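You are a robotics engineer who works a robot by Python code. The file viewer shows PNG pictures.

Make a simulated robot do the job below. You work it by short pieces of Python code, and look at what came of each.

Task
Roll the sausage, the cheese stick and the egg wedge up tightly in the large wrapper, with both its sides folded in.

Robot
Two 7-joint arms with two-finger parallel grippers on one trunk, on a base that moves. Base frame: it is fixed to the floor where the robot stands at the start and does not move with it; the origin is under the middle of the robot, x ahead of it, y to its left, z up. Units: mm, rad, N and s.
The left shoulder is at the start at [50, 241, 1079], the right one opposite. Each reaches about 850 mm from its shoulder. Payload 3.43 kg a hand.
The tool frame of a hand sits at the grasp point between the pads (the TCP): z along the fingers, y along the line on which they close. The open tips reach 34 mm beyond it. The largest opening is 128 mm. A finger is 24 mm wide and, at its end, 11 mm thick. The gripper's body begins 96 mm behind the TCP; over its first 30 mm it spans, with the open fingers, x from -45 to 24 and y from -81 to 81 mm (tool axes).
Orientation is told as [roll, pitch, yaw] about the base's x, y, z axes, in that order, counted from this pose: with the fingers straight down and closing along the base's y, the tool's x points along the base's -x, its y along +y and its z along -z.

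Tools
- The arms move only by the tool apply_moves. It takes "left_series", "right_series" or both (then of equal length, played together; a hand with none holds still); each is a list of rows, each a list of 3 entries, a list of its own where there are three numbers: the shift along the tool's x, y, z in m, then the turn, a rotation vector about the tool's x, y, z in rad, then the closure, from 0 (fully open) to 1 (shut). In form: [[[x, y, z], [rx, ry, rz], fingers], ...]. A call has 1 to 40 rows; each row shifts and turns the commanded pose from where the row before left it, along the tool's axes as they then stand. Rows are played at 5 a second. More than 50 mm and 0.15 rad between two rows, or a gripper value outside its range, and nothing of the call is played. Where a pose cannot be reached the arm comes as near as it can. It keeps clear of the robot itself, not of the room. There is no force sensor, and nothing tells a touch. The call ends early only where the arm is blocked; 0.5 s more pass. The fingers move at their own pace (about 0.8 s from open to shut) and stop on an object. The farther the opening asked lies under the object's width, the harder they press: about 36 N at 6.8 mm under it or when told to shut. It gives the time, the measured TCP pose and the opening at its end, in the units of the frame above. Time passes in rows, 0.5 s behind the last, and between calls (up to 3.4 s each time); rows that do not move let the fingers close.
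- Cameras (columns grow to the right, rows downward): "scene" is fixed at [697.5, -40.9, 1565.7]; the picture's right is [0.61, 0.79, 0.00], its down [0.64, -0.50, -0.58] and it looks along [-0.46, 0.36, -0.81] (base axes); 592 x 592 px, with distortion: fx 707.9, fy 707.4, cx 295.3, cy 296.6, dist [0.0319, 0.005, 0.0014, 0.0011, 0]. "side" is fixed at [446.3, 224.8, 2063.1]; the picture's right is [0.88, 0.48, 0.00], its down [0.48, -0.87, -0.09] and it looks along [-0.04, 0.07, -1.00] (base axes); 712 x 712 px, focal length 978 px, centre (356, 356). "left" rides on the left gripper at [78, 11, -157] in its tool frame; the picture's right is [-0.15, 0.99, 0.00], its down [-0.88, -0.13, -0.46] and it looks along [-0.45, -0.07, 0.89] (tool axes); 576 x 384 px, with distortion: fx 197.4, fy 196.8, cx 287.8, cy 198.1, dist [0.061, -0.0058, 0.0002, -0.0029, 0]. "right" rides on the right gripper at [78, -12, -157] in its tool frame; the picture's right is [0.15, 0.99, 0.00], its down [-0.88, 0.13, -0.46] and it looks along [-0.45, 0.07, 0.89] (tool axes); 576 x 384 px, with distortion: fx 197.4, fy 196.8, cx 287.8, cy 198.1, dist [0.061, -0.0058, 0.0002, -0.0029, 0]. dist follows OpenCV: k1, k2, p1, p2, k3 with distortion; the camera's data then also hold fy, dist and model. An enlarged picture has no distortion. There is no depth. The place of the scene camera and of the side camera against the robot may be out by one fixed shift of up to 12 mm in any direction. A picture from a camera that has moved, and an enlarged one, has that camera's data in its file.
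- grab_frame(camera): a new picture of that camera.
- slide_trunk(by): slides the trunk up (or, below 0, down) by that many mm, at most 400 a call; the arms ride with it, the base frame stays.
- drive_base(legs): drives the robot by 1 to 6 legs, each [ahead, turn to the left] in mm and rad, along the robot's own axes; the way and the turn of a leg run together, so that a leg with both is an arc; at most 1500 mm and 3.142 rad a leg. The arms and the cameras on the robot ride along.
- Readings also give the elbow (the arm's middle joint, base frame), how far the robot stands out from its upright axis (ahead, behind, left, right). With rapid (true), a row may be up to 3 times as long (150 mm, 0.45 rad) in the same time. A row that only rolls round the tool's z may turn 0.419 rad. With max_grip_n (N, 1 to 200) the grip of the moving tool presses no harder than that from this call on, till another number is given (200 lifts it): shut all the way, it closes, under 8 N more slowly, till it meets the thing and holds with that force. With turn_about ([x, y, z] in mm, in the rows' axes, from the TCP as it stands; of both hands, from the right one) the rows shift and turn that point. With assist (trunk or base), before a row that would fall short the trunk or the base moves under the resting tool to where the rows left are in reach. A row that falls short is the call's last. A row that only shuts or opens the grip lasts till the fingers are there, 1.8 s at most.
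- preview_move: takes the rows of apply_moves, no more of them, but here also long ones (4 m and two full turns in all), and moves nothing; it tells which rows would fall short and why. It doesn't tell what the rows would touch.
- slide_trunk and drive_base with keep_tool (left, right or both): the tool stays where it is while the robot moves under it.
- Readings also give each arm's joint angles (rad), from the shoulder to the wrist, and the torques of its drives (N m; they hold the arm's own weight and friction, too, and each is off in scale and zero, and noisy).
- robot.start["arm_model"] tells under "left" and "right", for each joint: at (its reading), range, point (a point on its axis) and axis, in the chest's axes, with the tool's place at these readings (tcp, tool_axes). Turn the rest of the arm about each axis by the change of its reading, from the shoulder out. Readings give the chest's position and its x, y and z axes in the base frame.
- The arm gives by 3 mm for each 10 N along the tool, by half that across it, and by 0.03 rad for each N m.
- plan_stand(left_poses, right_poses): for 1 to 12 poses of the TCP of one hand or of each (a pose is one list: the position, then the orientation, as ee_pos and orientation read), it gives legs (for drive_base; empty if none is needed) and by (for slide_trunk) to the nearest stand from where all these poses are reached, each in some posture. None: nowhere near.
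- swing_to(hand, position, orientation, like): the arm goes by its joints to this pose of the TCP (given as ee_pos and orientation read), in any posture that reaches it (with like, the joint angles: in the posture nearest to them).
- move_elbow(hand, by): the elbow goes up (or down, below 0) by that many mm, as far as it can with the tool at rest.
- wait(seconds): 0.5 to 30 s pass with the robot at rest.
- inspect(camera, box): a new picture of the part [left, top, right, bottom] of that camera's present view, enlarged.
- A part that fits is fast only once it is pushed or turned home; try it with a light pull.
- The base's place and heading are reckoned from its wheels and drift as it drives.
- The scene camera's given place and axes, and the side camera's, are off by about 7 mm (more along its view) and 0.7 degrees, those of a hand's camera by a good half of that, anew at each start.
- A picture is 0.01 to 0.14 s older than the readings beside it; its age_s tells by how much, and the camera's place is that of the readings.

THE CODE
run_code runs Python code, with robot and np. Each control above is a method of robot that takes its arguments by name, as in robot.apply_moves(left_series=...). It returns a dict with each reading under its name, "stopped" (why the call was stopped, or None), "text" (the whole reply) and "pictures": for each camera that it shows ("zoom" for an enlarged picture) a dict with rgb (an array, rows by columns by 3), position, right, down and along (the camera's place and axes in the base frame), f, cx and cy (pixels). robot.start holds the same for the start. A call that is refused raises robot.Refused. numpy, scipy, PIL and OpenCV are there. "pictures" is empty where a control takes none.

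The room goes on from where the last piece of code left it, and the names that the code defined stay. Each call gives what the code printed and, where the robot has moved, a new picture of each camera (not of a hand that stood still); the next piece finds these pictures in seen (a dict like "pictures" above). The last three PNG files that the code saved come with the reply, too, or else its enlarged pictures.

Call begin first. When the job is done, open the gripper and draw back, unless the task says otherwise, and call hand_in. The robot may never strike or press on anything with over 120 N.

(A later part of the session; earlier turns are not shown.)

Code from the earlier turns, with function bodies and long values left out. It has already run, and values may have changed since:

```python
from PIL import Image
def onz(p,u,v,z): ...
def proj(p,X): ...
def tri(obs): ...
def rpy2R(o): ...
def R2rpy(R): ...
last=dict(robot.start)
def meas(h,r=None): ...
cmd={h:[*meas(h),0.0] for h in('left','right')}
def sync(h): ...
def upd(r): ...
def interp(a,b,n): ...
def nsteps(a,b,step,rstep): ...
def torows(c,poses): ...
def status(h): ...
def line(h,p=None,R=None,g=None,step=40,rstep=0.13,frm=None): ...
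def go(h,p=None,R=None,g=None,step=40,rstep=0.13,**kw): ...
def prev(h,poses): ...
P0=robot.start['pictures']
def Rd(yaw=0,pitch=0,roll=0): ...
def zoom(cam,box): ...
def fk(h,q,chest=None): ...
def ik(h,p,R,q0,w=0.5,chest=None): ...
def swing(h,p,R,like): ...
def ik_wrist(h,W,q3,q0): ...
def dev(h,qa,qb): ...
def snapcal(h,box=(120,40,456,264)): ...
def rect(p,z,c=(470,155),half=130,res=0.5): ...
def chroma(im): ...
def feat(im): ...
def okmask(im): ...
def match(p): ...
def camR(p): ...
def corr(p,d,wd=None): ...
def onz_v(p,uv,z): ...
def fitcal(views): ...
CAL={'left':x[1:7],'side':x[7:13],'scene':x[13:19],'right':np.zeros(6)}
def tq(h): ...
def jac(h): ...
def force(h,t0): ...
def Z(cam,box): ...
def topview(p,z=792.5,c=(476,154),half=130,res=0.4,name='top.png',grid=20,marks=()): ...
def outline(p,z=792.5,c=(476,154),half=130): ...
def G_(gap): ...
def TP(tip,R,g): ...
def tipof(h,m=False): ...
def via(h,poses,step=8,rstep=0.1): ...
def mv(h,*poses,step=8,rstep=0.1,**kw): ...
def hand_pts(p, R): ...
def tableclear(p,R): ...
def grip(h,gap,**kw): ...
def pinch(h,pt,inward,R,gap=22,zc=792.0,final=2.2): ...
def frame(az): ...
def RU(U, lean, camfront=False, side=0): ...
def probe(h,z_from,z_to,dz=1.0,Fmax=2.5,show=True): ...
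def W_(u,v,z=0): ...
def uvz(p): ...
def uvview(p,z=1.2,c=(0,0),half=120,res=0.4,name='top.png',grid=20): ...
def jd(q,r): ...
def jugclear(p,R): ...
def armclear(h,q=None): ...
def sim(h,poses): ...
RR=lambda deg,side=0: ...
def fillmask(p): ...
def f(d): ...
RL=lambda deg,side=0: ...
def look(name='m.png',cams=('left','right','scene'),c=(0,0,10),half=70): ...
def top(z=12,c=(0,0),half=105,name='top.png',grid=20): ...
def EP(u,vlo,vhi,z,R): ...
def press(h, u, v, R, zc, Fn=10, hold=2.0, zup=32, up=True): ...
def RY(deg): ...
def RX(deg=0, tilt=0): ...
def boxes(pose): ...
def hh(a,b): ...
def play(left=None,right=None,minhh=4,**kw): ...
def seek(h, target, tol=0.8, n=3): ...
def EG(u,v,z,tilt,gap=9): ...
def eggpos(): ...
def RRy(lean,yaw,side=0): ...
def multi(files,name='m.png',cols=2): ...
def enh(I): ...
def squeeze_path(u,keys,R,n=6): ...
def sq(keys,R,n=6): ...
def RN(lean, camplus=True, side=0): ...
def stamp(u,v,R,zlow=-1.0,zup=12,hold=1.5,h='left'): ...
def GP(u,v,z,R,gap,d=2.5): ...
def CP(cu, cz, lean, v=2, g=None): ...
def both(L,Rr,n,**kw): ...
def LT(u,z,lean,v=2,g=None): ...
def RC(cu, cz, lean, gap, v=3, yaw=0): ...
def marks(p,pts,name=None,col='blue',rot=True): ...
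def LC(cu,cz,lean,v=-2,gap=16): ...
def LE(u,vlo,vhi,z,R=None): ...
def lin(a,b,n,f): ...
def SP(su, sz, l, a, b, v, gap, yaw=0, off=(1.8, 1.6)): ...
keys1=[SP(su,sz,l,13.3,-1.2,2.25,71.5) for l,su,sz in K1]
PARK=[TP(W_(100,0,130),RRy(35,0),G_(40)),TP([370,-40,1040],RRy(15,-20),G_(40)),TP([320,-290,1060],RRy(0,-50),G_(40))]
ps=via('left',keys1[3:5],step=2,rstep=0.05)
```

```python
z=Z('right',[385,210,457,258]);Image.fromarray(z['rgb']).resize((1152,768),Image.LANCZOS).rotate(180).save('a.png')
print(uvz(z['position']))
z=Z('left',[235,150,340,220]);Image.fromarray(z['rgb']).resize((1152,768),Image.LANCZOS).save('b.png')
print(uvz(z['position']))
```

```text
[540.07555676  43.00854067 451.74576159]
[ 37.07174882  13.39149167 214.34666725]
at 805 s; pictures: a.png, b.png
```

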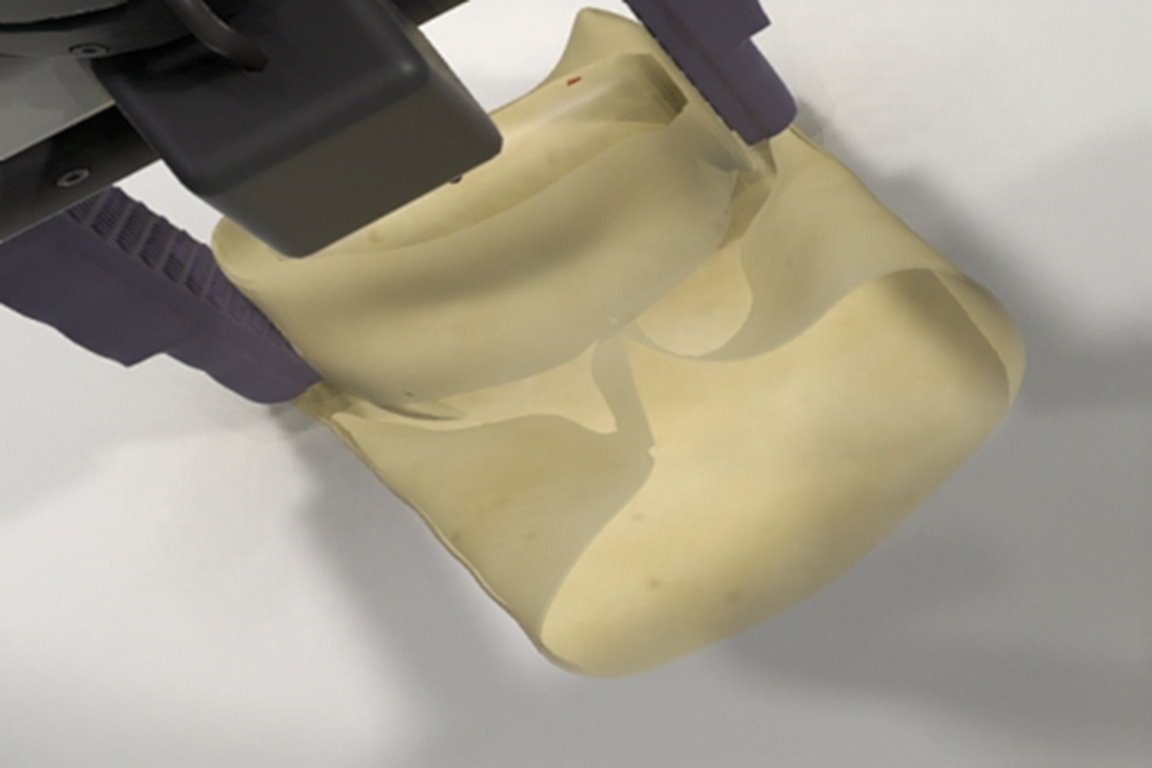

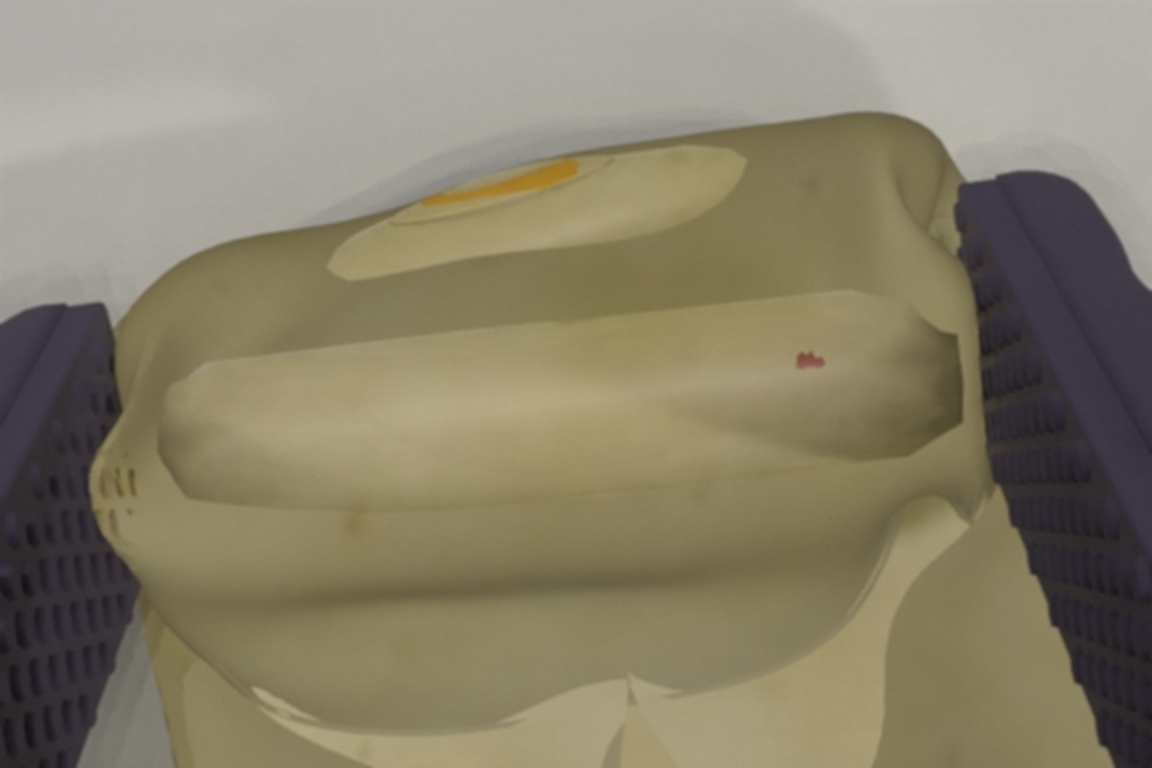

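```python
K=[(38,17.5,29.5),(46,18,32),(53,18.5,33)]
keys=[SP(su,sz,l,13.3,-1.2,2.25,71.5) for l,su,sz in K]
ps=via('left',keys,step=2,rstep=0.04);print(sim('left',ps),[(round(jugclear(k[0],k[1])),round(tableclear(k[0],k[1]))) for k in keys],prev('left',ps)[:200])
play(left=ps,quiet=True)
print(uvz(tipof('left',True)),last['left_finger_gap'])
top(z=25,c=(15,0),half=70,name='top.png')
o=look('m.png',c=(18,3,20),half=55)
```

```text
(51, array([ 1.69,  0.09, -1.99,  1.75,  1.21, -1.99, -0.48]), 0.0, array([ 359.,  253., 1102.])) [(81, 79), (59, 61), (44, 42)] every row is in reach
[ 5.67953957  1.45661143 27.11954199] 76.9
at 808 s; pictures: scene, left, side, top.png, m.png
```

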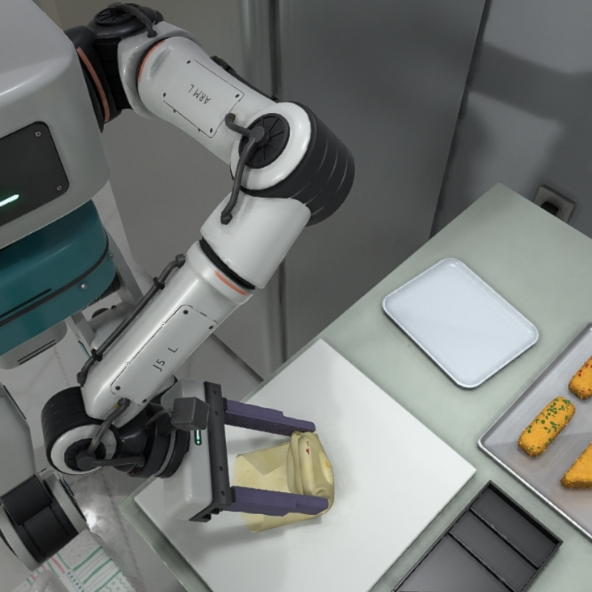

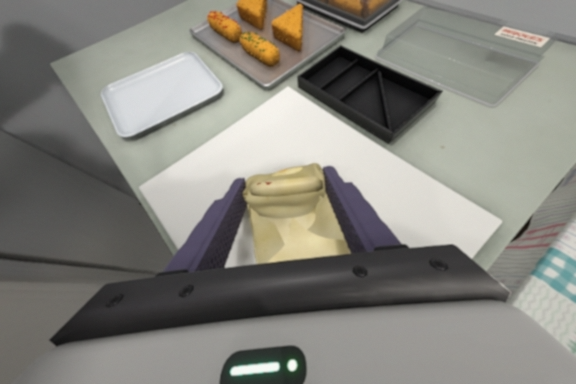

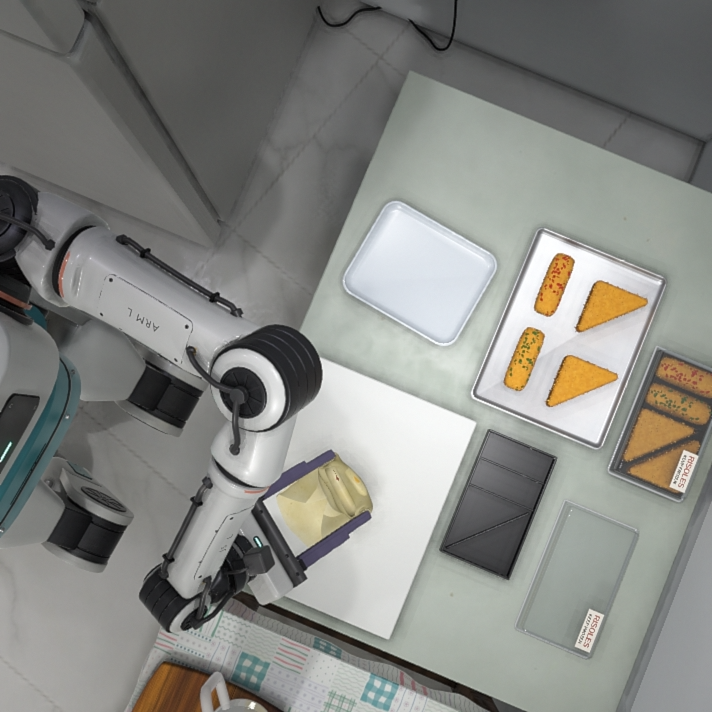

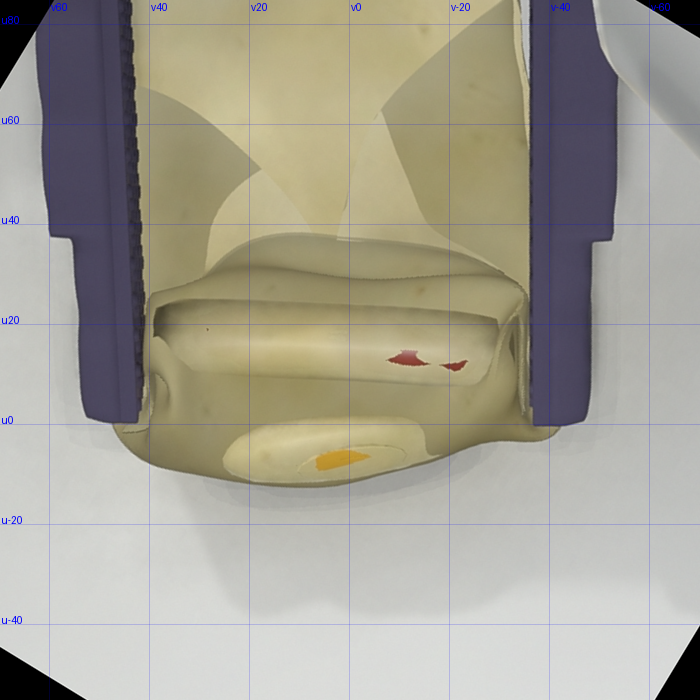

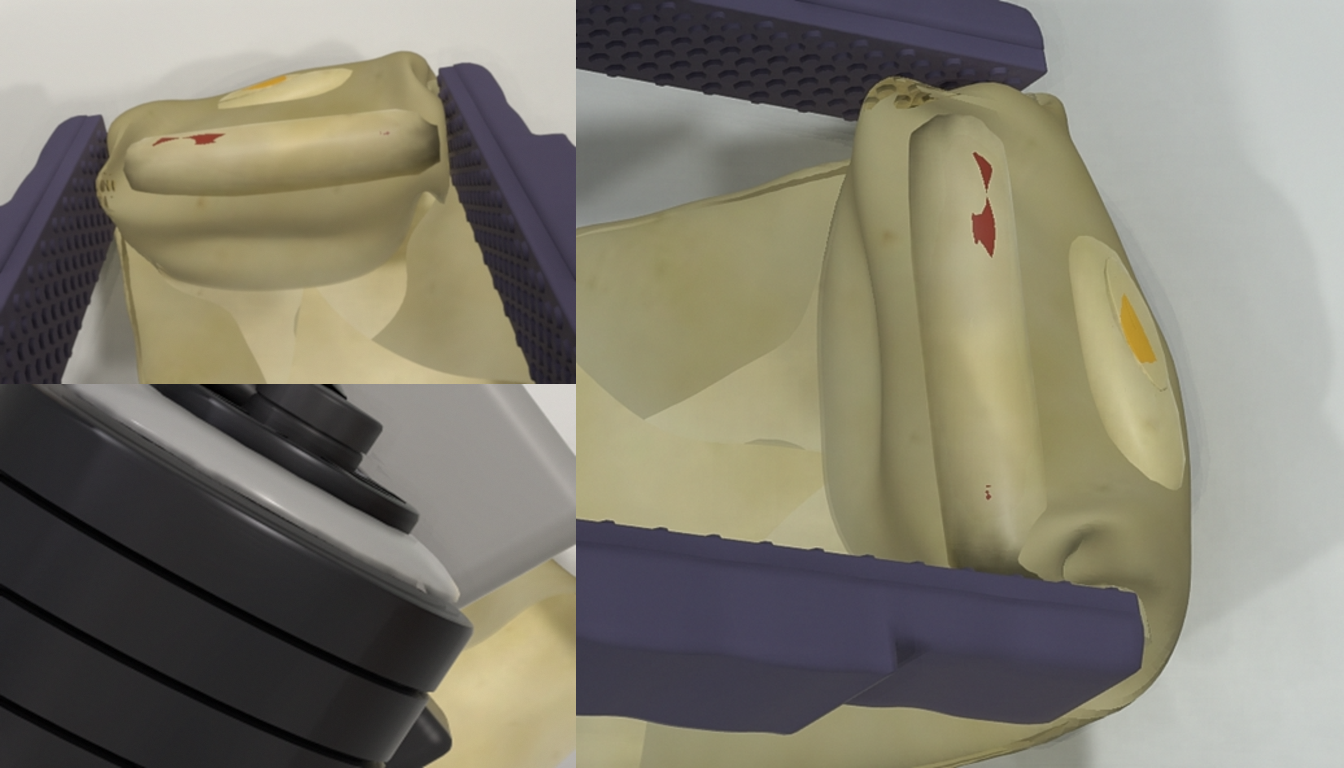

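```python
K=[(40,16,31.5),(25,12.5,29.5),(8,8,27.5),(-12,2.5,25)]
keys=[SP(su,sz,l,13.3,-1.2,2.25,71.5) for l,su,sz in K]
ps=via('left',keys,step=2,rstep=0.05)
play(left=ps,quiet=True)
print(uvz(tipof('left',True)),last['left_finger_gap'])
UNPARK=[TP([370,-40,1060],RRy(15,-20),G_(40)),TP(W_(110,0,130),RRy(38,0),G_(50)),RC(75,32,52,70,v=3)]
ps=via('right',UNPARK,step=25);print(sim('right',ps),min(jugclear(p[0],p[1]) for p in ps))
play(right=ps,quiet=True)
o=look('m.png',c=(5,3,18),half=52)
```

```text
[ 3.03845638  1.30742052 13.01207632] 76.8
(53, array([ 1.62,  0.46, -1.87,  2.08, -2.47,  0.65, -2.07]), 0.0, array([ 337., -361., 1080.])) 20.610961181312604
at 821 s; pictures: scene, right, left, side, m.png
```

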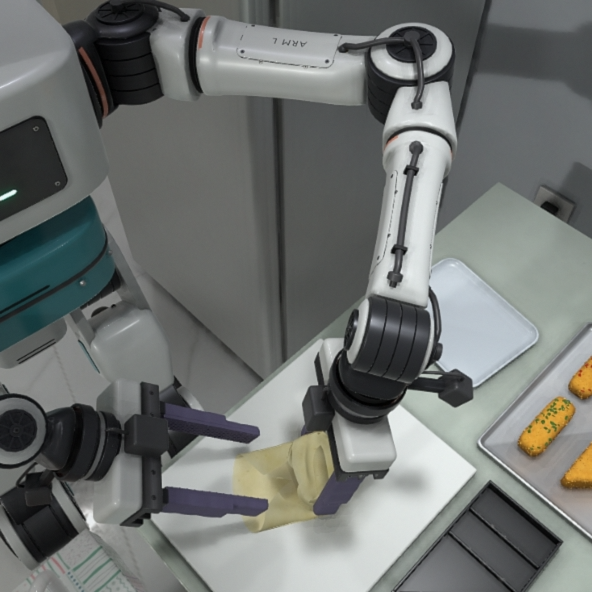

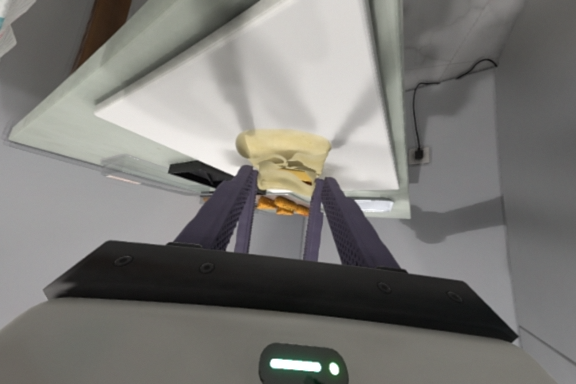

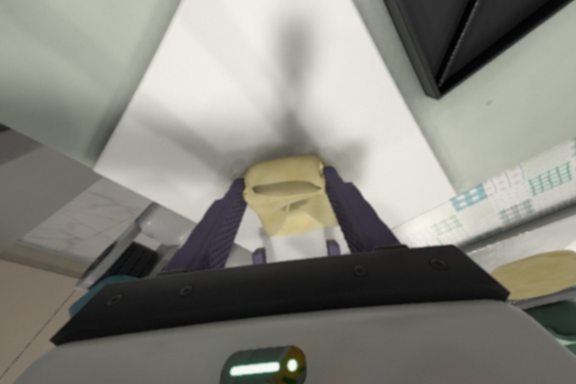

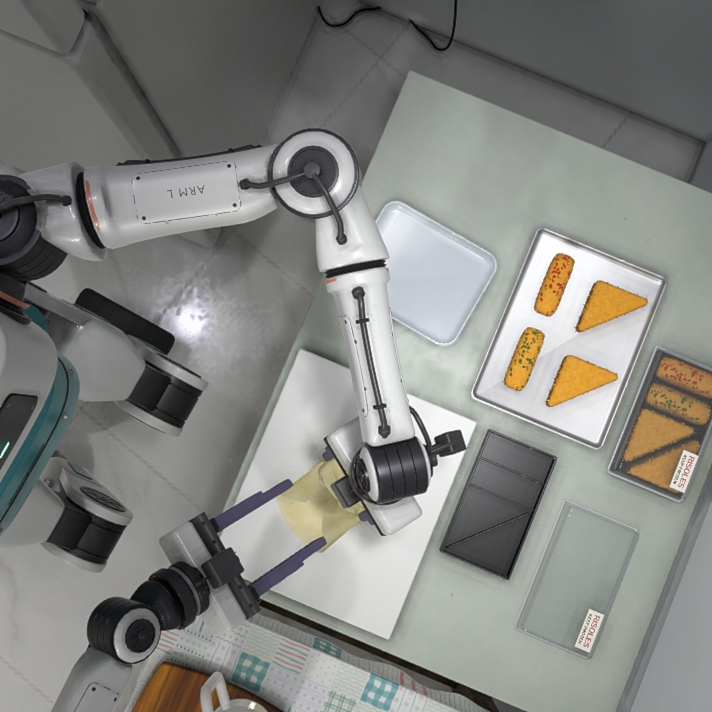

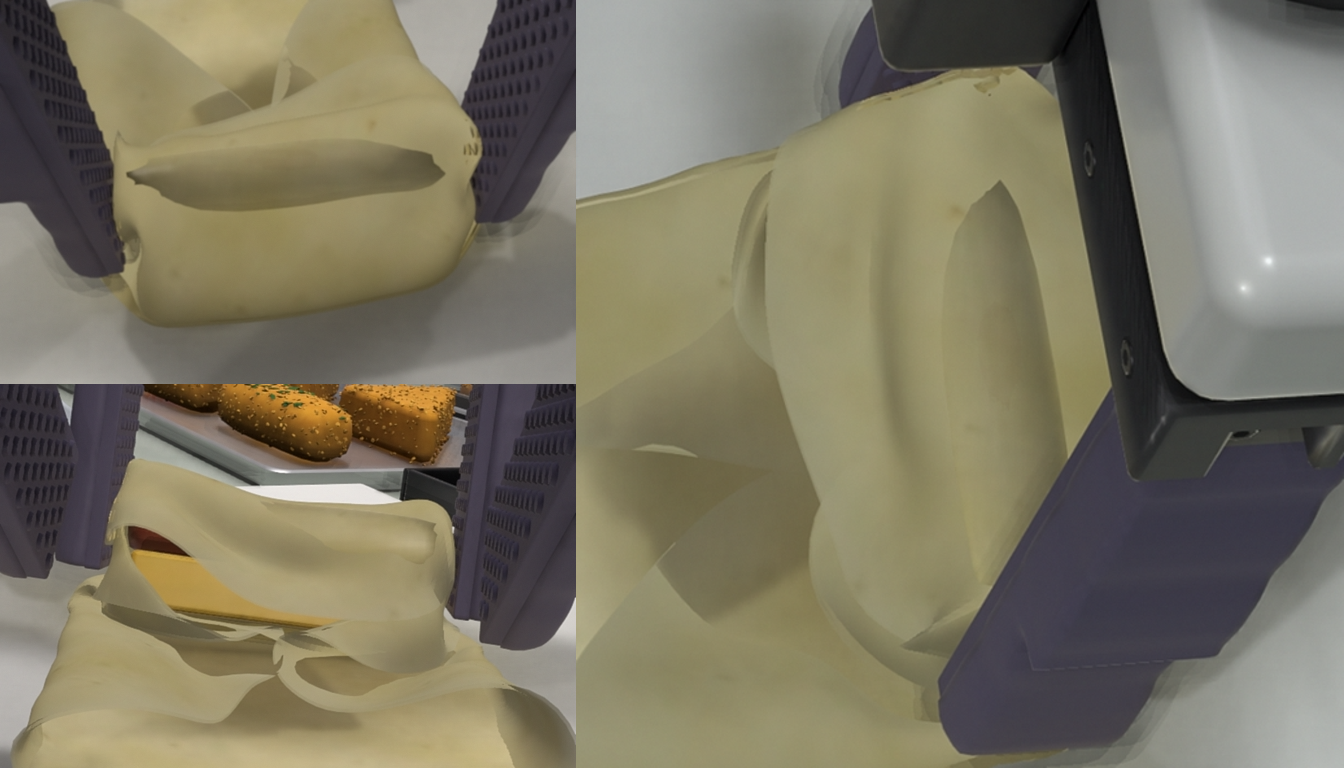

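```python
o=look('m.png',c=(5,0,12),half=70)
t=top(z=12,c=(20,0),half=105)
```

```text
at 821 s; pictures: m.png, top.png
```

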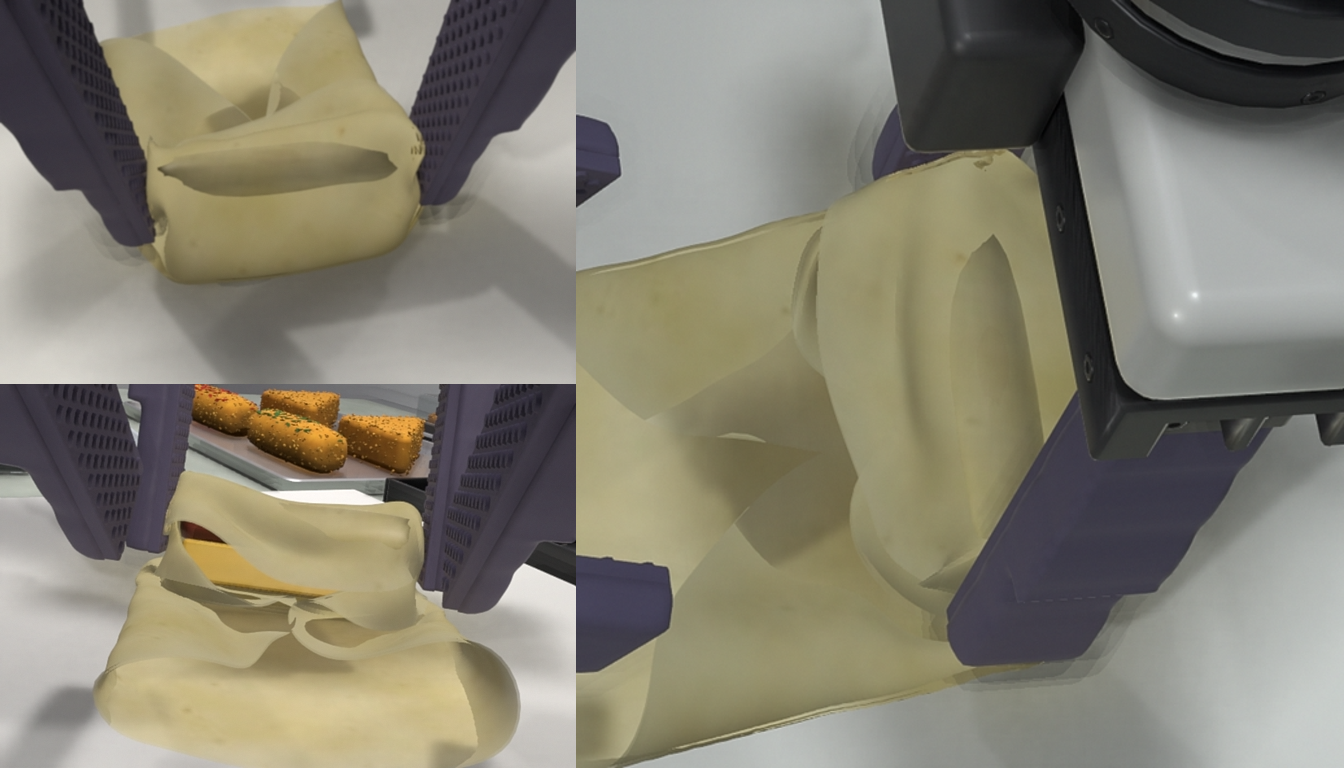

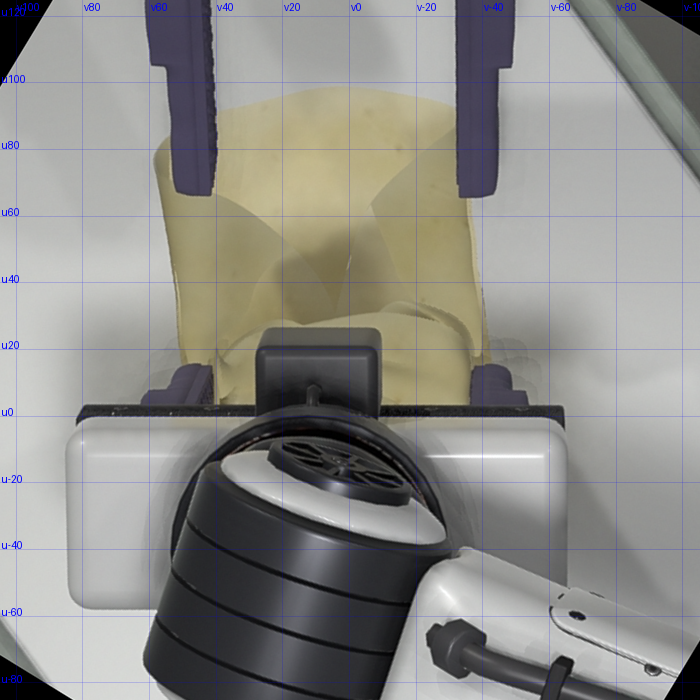

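```python
def RT(u,z,lean,gap,v=3,yaw=0): return TP(W_(u,v,z),RRy(lean,yaw),G_(gap))
def RA(su,sz,r,lean,gap,v=3,s=0):
    # right end face at distance r from (su,sz); s: slide along the face (+ = down/front)
    a=np.radians(lean)
    return RT(su+r*np.sin(a)+s*np.cos(a),sz+r*np.cos(a)-s*np.sin(a),lean,gap,v)
for lean in (48,52,55,57):
    P=RA(2.5,25,12,lean,34,v=2.5)
    print(lean,round(hh(tuple(cmd['left']),P),1),sim('right',via('right',[P])),round(tableclear(P[0],P[1]),1) if np.isscalar(tableclear(P[0],P[1])) else tableclear(P[0],P[1]))
mv('right',RA(2.5,25,30,54,34,v=2.5),step=8,quiet=True)
print(uvz(tipof('right',True)).round(1),uvz(tipof('right')).round(1))
o=look('m.png',c=(8,0,18),half=60)
```

```text
48 0.0 (48, array([ 1.74,  0.21, -1.98,  1.83, -2.3 ,  0.55, -2.05]), 0.0, array([ 353., -289., 1121.])) 71.9
52 0.0 (38, array([ 1.65,  0.26, -1.94,  1.87, -2.48,  0.56, -1.99]), 0.0, array([ 353., -305., 1095.])) 57.2
55 0.0 (32, array([ 1.58,  0.3 , -1.91,  1.89, -2.6 ,  0.57, -1.96]), 0.0, array([ 351., -315., 1075.])) 46.0
57 4.2 (29, array([ 1.53,  0.32, -1.89,  1.9 , -2.67,  0.57, -1.94]), 0.0, array([ 349., -322., 1061.])) 38.4
[27.4  2.6 42.8] [26.8  2.5 42.6]
at 824 s; pictures: scene, right, side, m.png
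```

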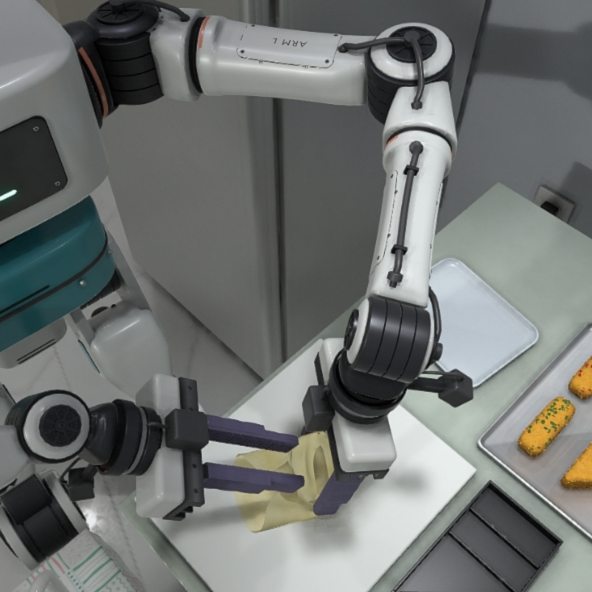

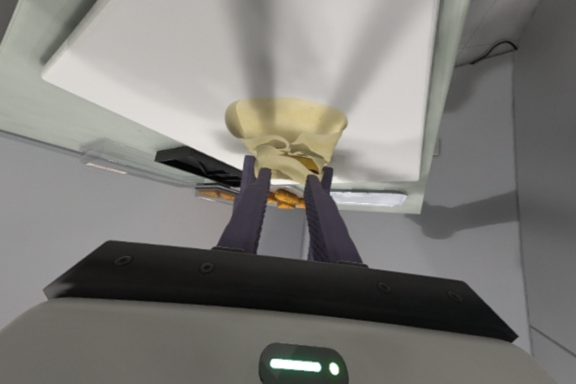

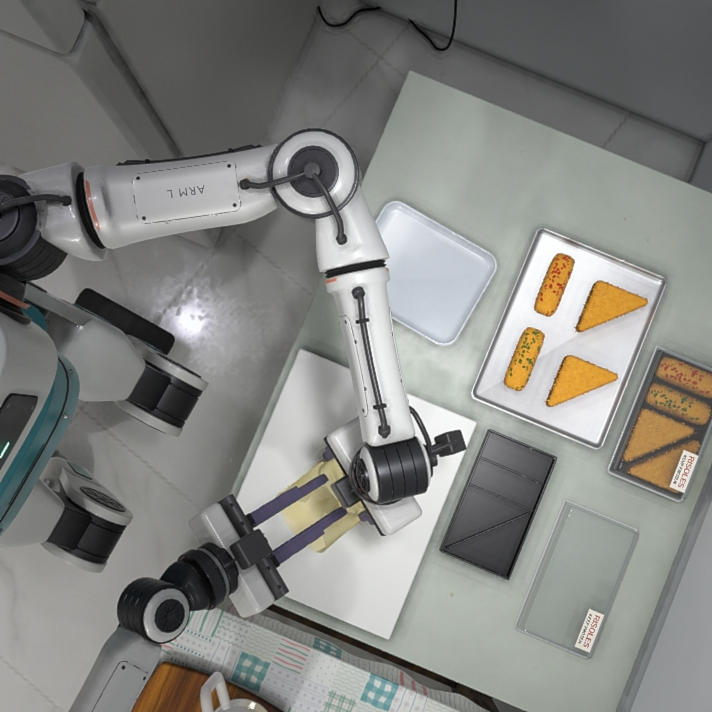

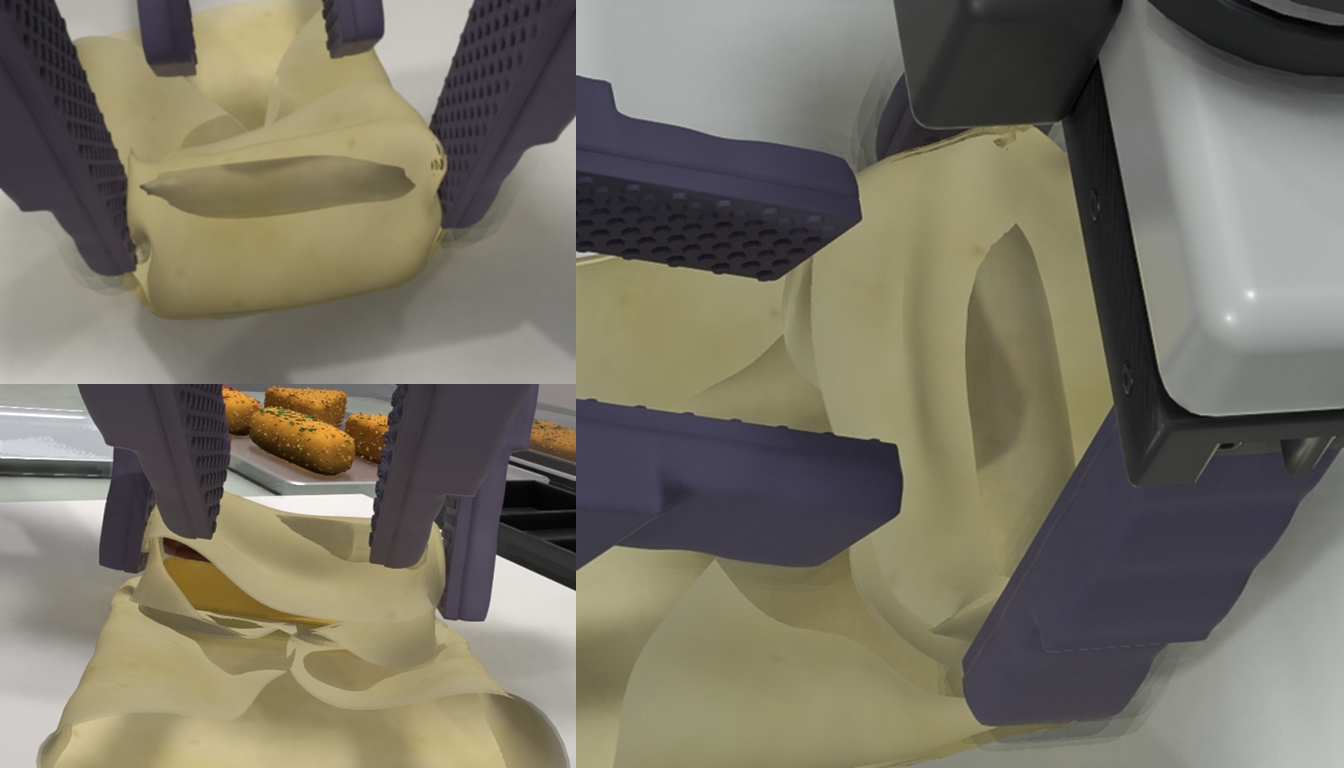

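```python
mv('left',SP(2.5,25,-19,13.3,-1.2,2.25,71.5),step=3,rstep=0.04,quiet=True)
for lean in (52,55,57):
    P=RA(2.5,25,12,lean,30,v=3)
    print(lean,round(hh(tuple(cmd['left']),P),1))
mv('right',RA(2.5,25,20,55,30,v=3),step=4,quiet=True)
t0=tq('right')
mv('right',RA(2.5,25,13,55,30,v=3),step=2,quiet=True)
print(uvz(tipof('right',True)).round(1),uvz(tipof('right')).round(1),force('right',t0).round(1),last['left_finger_gap'])
o=look('m.png',c=(8,0,18),half=60)
```

```text
52 9.0
55 9.0
57 9.0
[15.3  2.7 30.7] [13.1  3.  32.5] [ 1.4  2.4 -0.6] 76.8
at 827 s; pictures: scene, right, left, side, m.png
```

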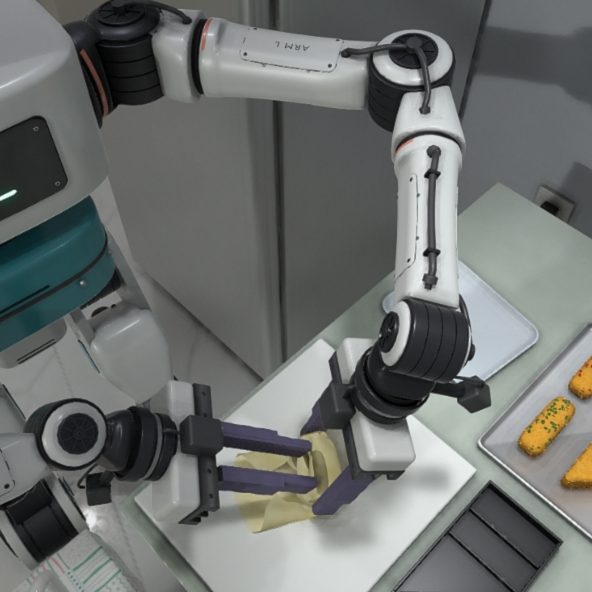

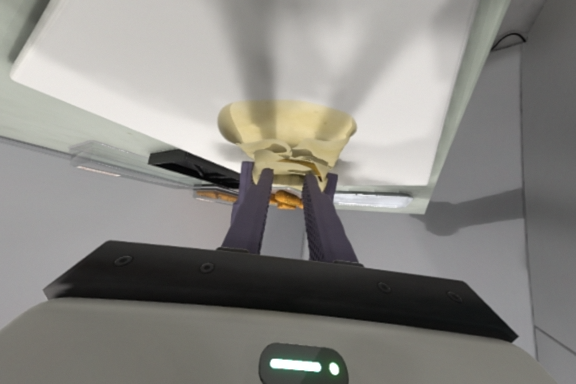

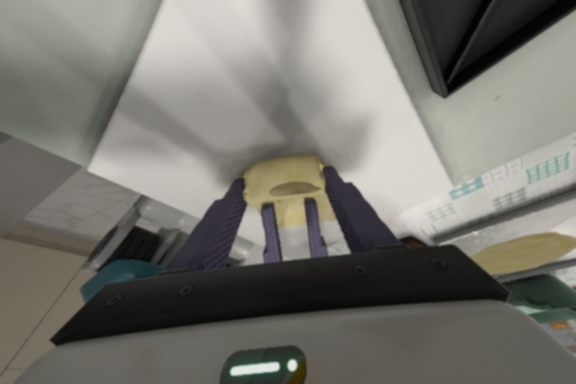

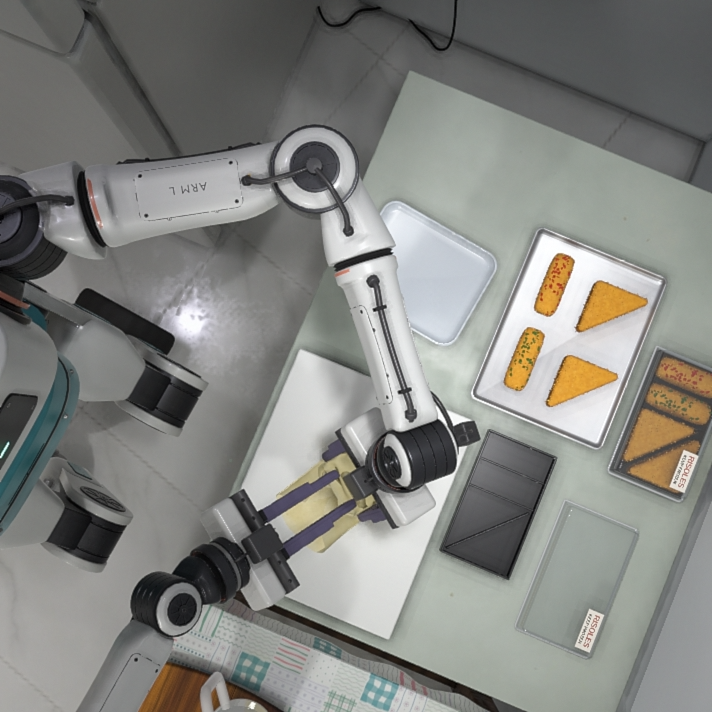

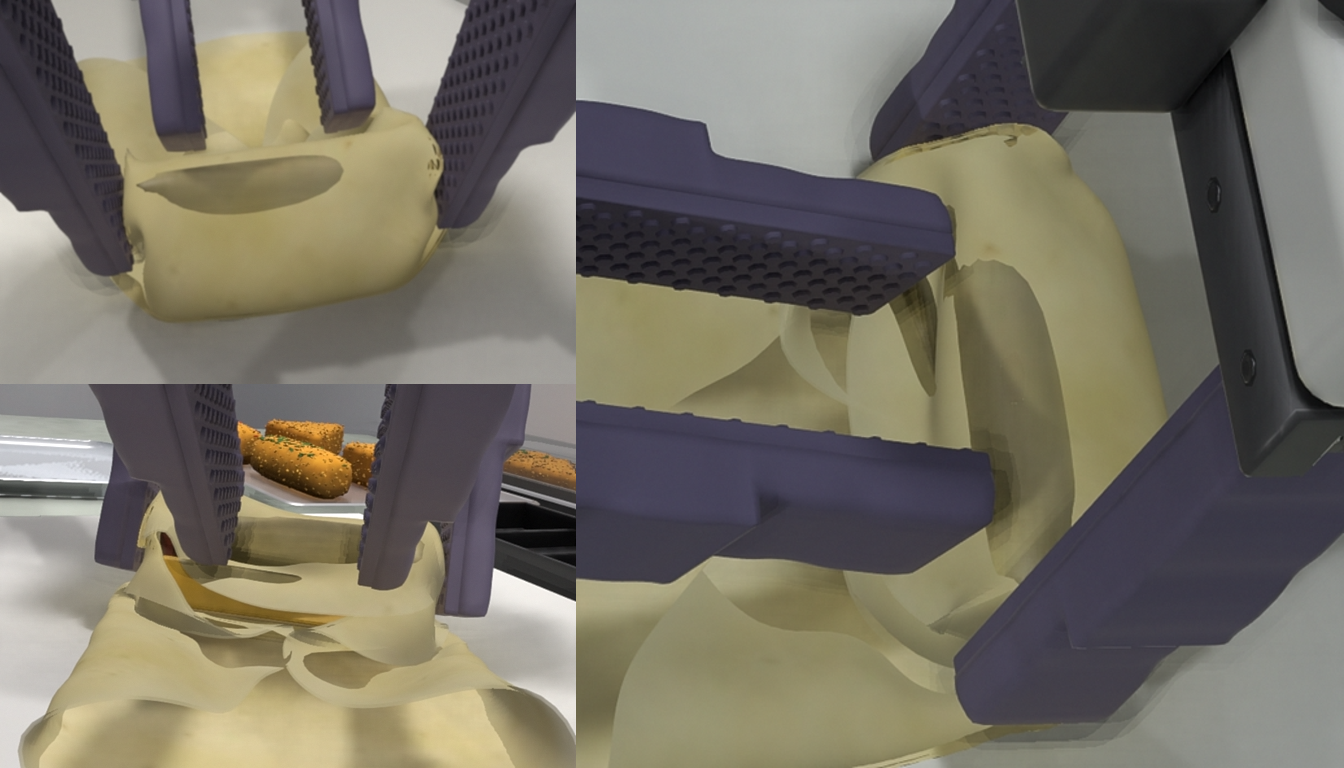

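```python
mv('right',RA(2.5,25.5,10.5,55,30,v=3),step=1.5,quiet=True)
print(uvz(tipof('right',True)).round(1),uvz(tipof('right')).round(1),force('right',t0).round(1))
grip('left',88)
o=look('m.png',c=(8,0,18),half=60)
ps=corr(P0['side'],CAL['side']);x,y=proj(ps,[435,450,790])[0]
I=Image.fromarray(ps['rgb']).crop((int(x-60),int(y-60),int(x+60),int(y+60))).resize((720,720),Image.BICUBIC);I.save('tray0.png')
print('mm/px',(ps['position'][2]-790)/ps['f']/6)
```

```text
[12.5  3.4 30.6] [11.1  3.  31.5] [ 1.4  2.7 -1.1]
left gap 88.4
mm/px 0.21632339852418717
at 834 s; pictures: scene, left, side, m.png, tray0.png
```

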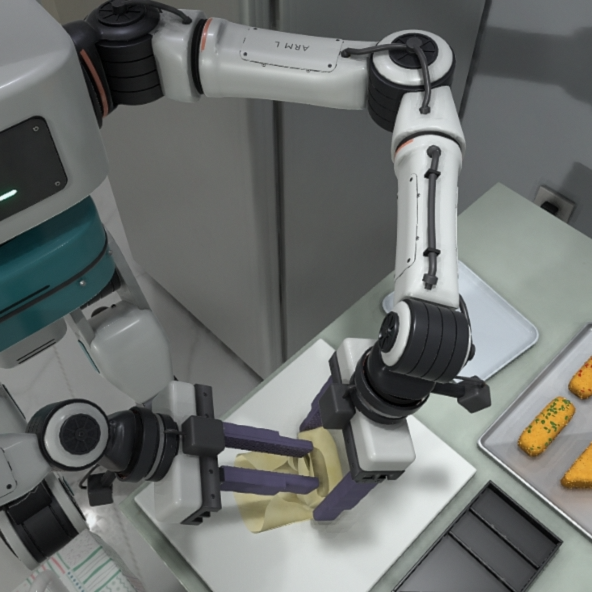

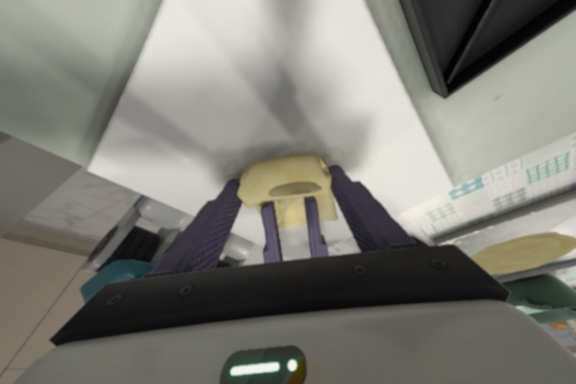

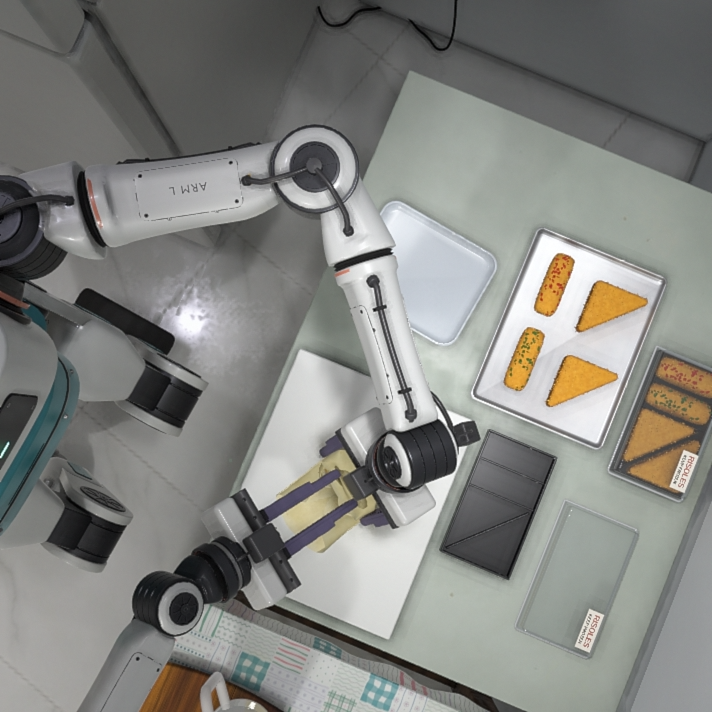

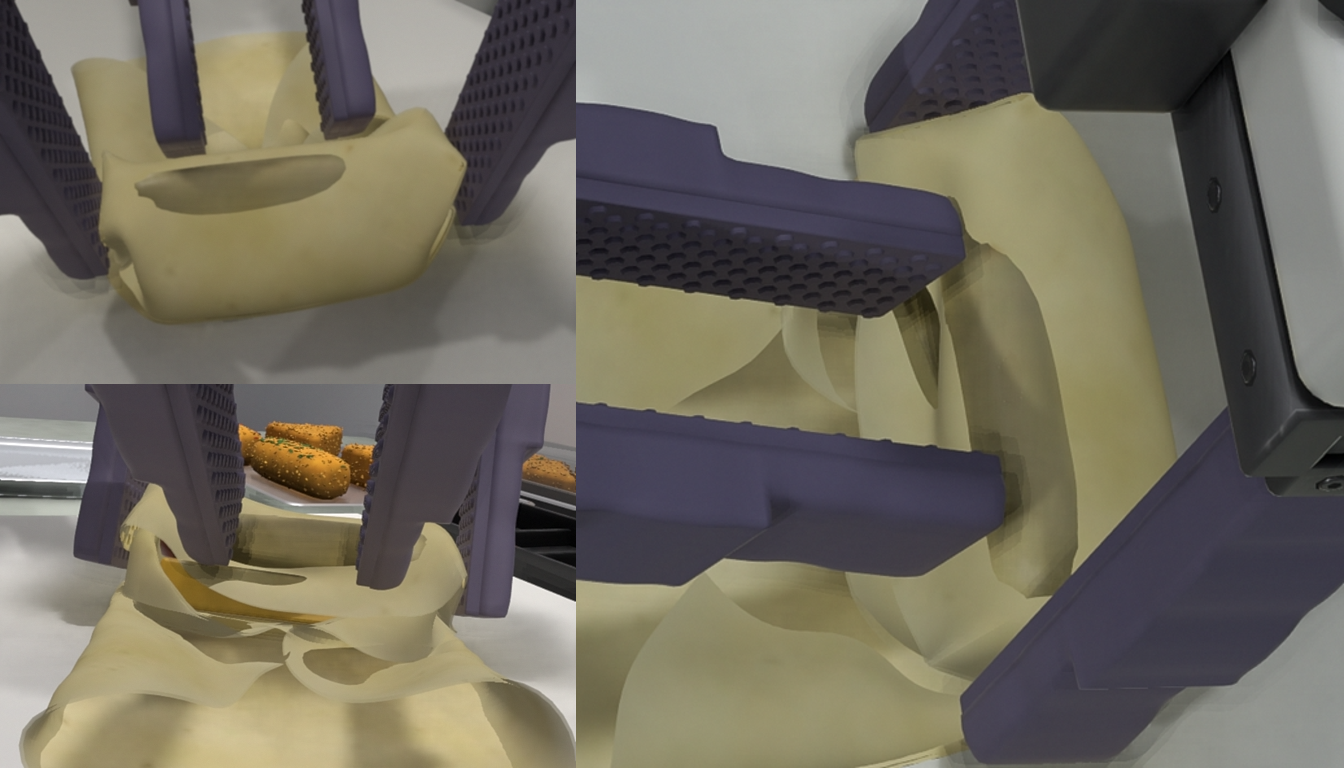

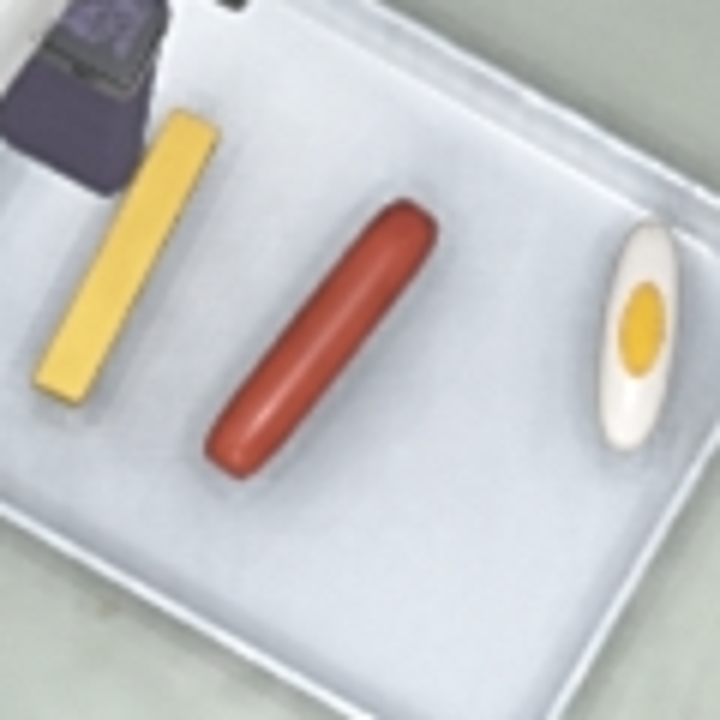

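```python
ps=lin((2.5,25,-19,13.3,-1.2,2.25,88),(2.0,24.8,-50,12.5,-2.5,2.5,88),10,SP)
play(left=ps,quiet=True)
print(uvz(tipof('left',True)).round(1))
o=look('m.png',c=(8,0,18),half=60)
```

```text
[ 8.4  0.2 15.5]
at 836 s; pictures: scene, left, side, m.png
```

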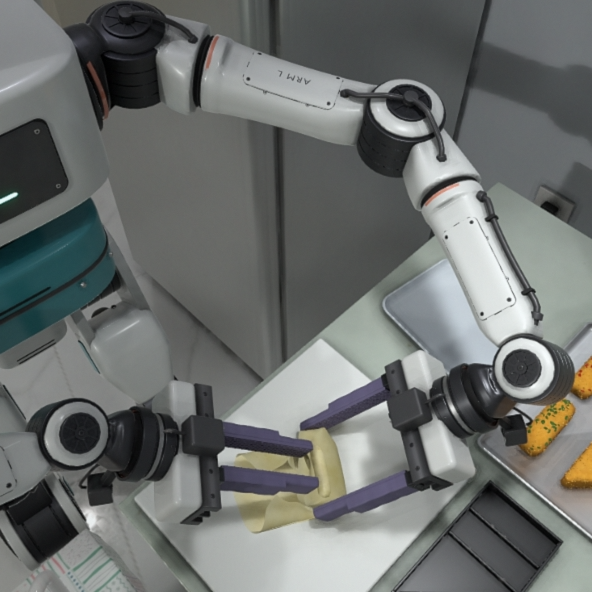

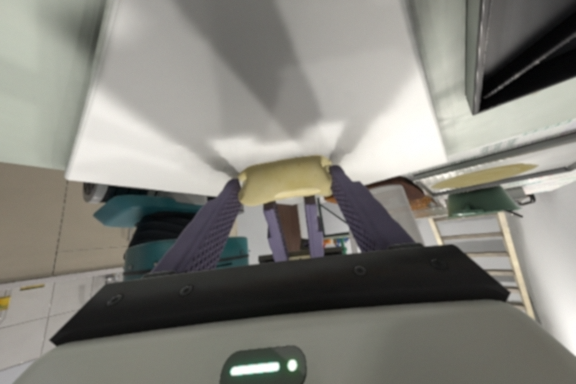

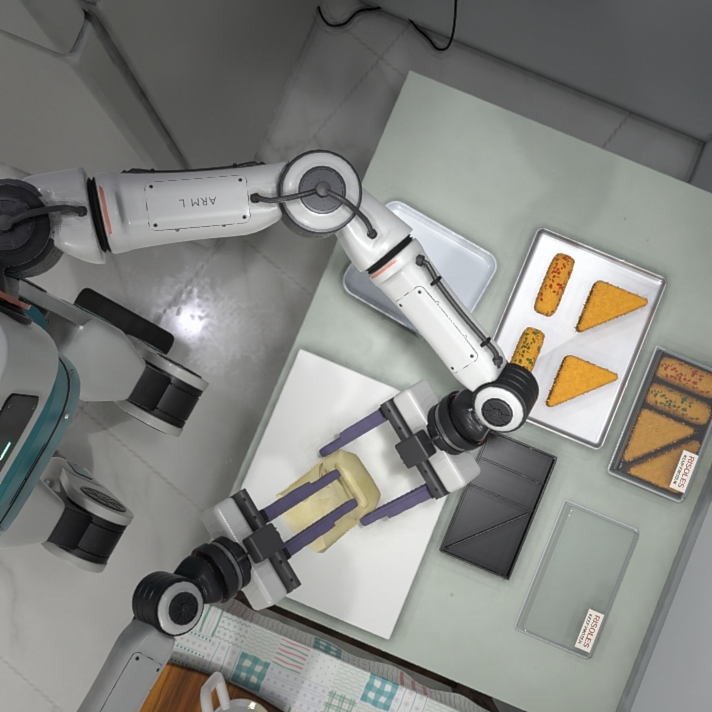

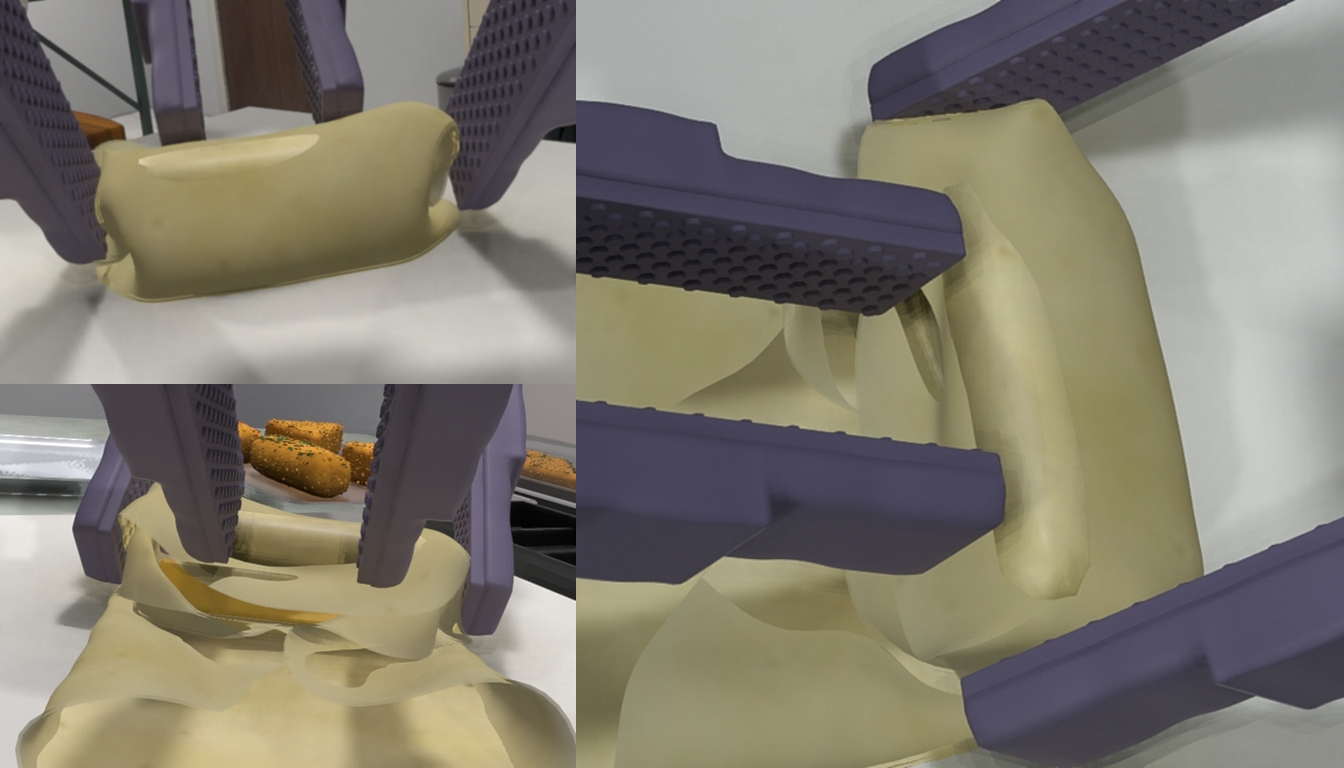

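```python
t=top(z=20,c=(10,0),half=70,grid=10)
pL=o['left'];pS=o['scene']
marks(pL,[('S',(2,v,33)) for v in(-33,0,38)]+[(f'{u}',(u,0,0)) for u in (-10,-20,-30,-40)],name='l.png')
```

```text
at 836 s; pictures: top.png, l.png
```

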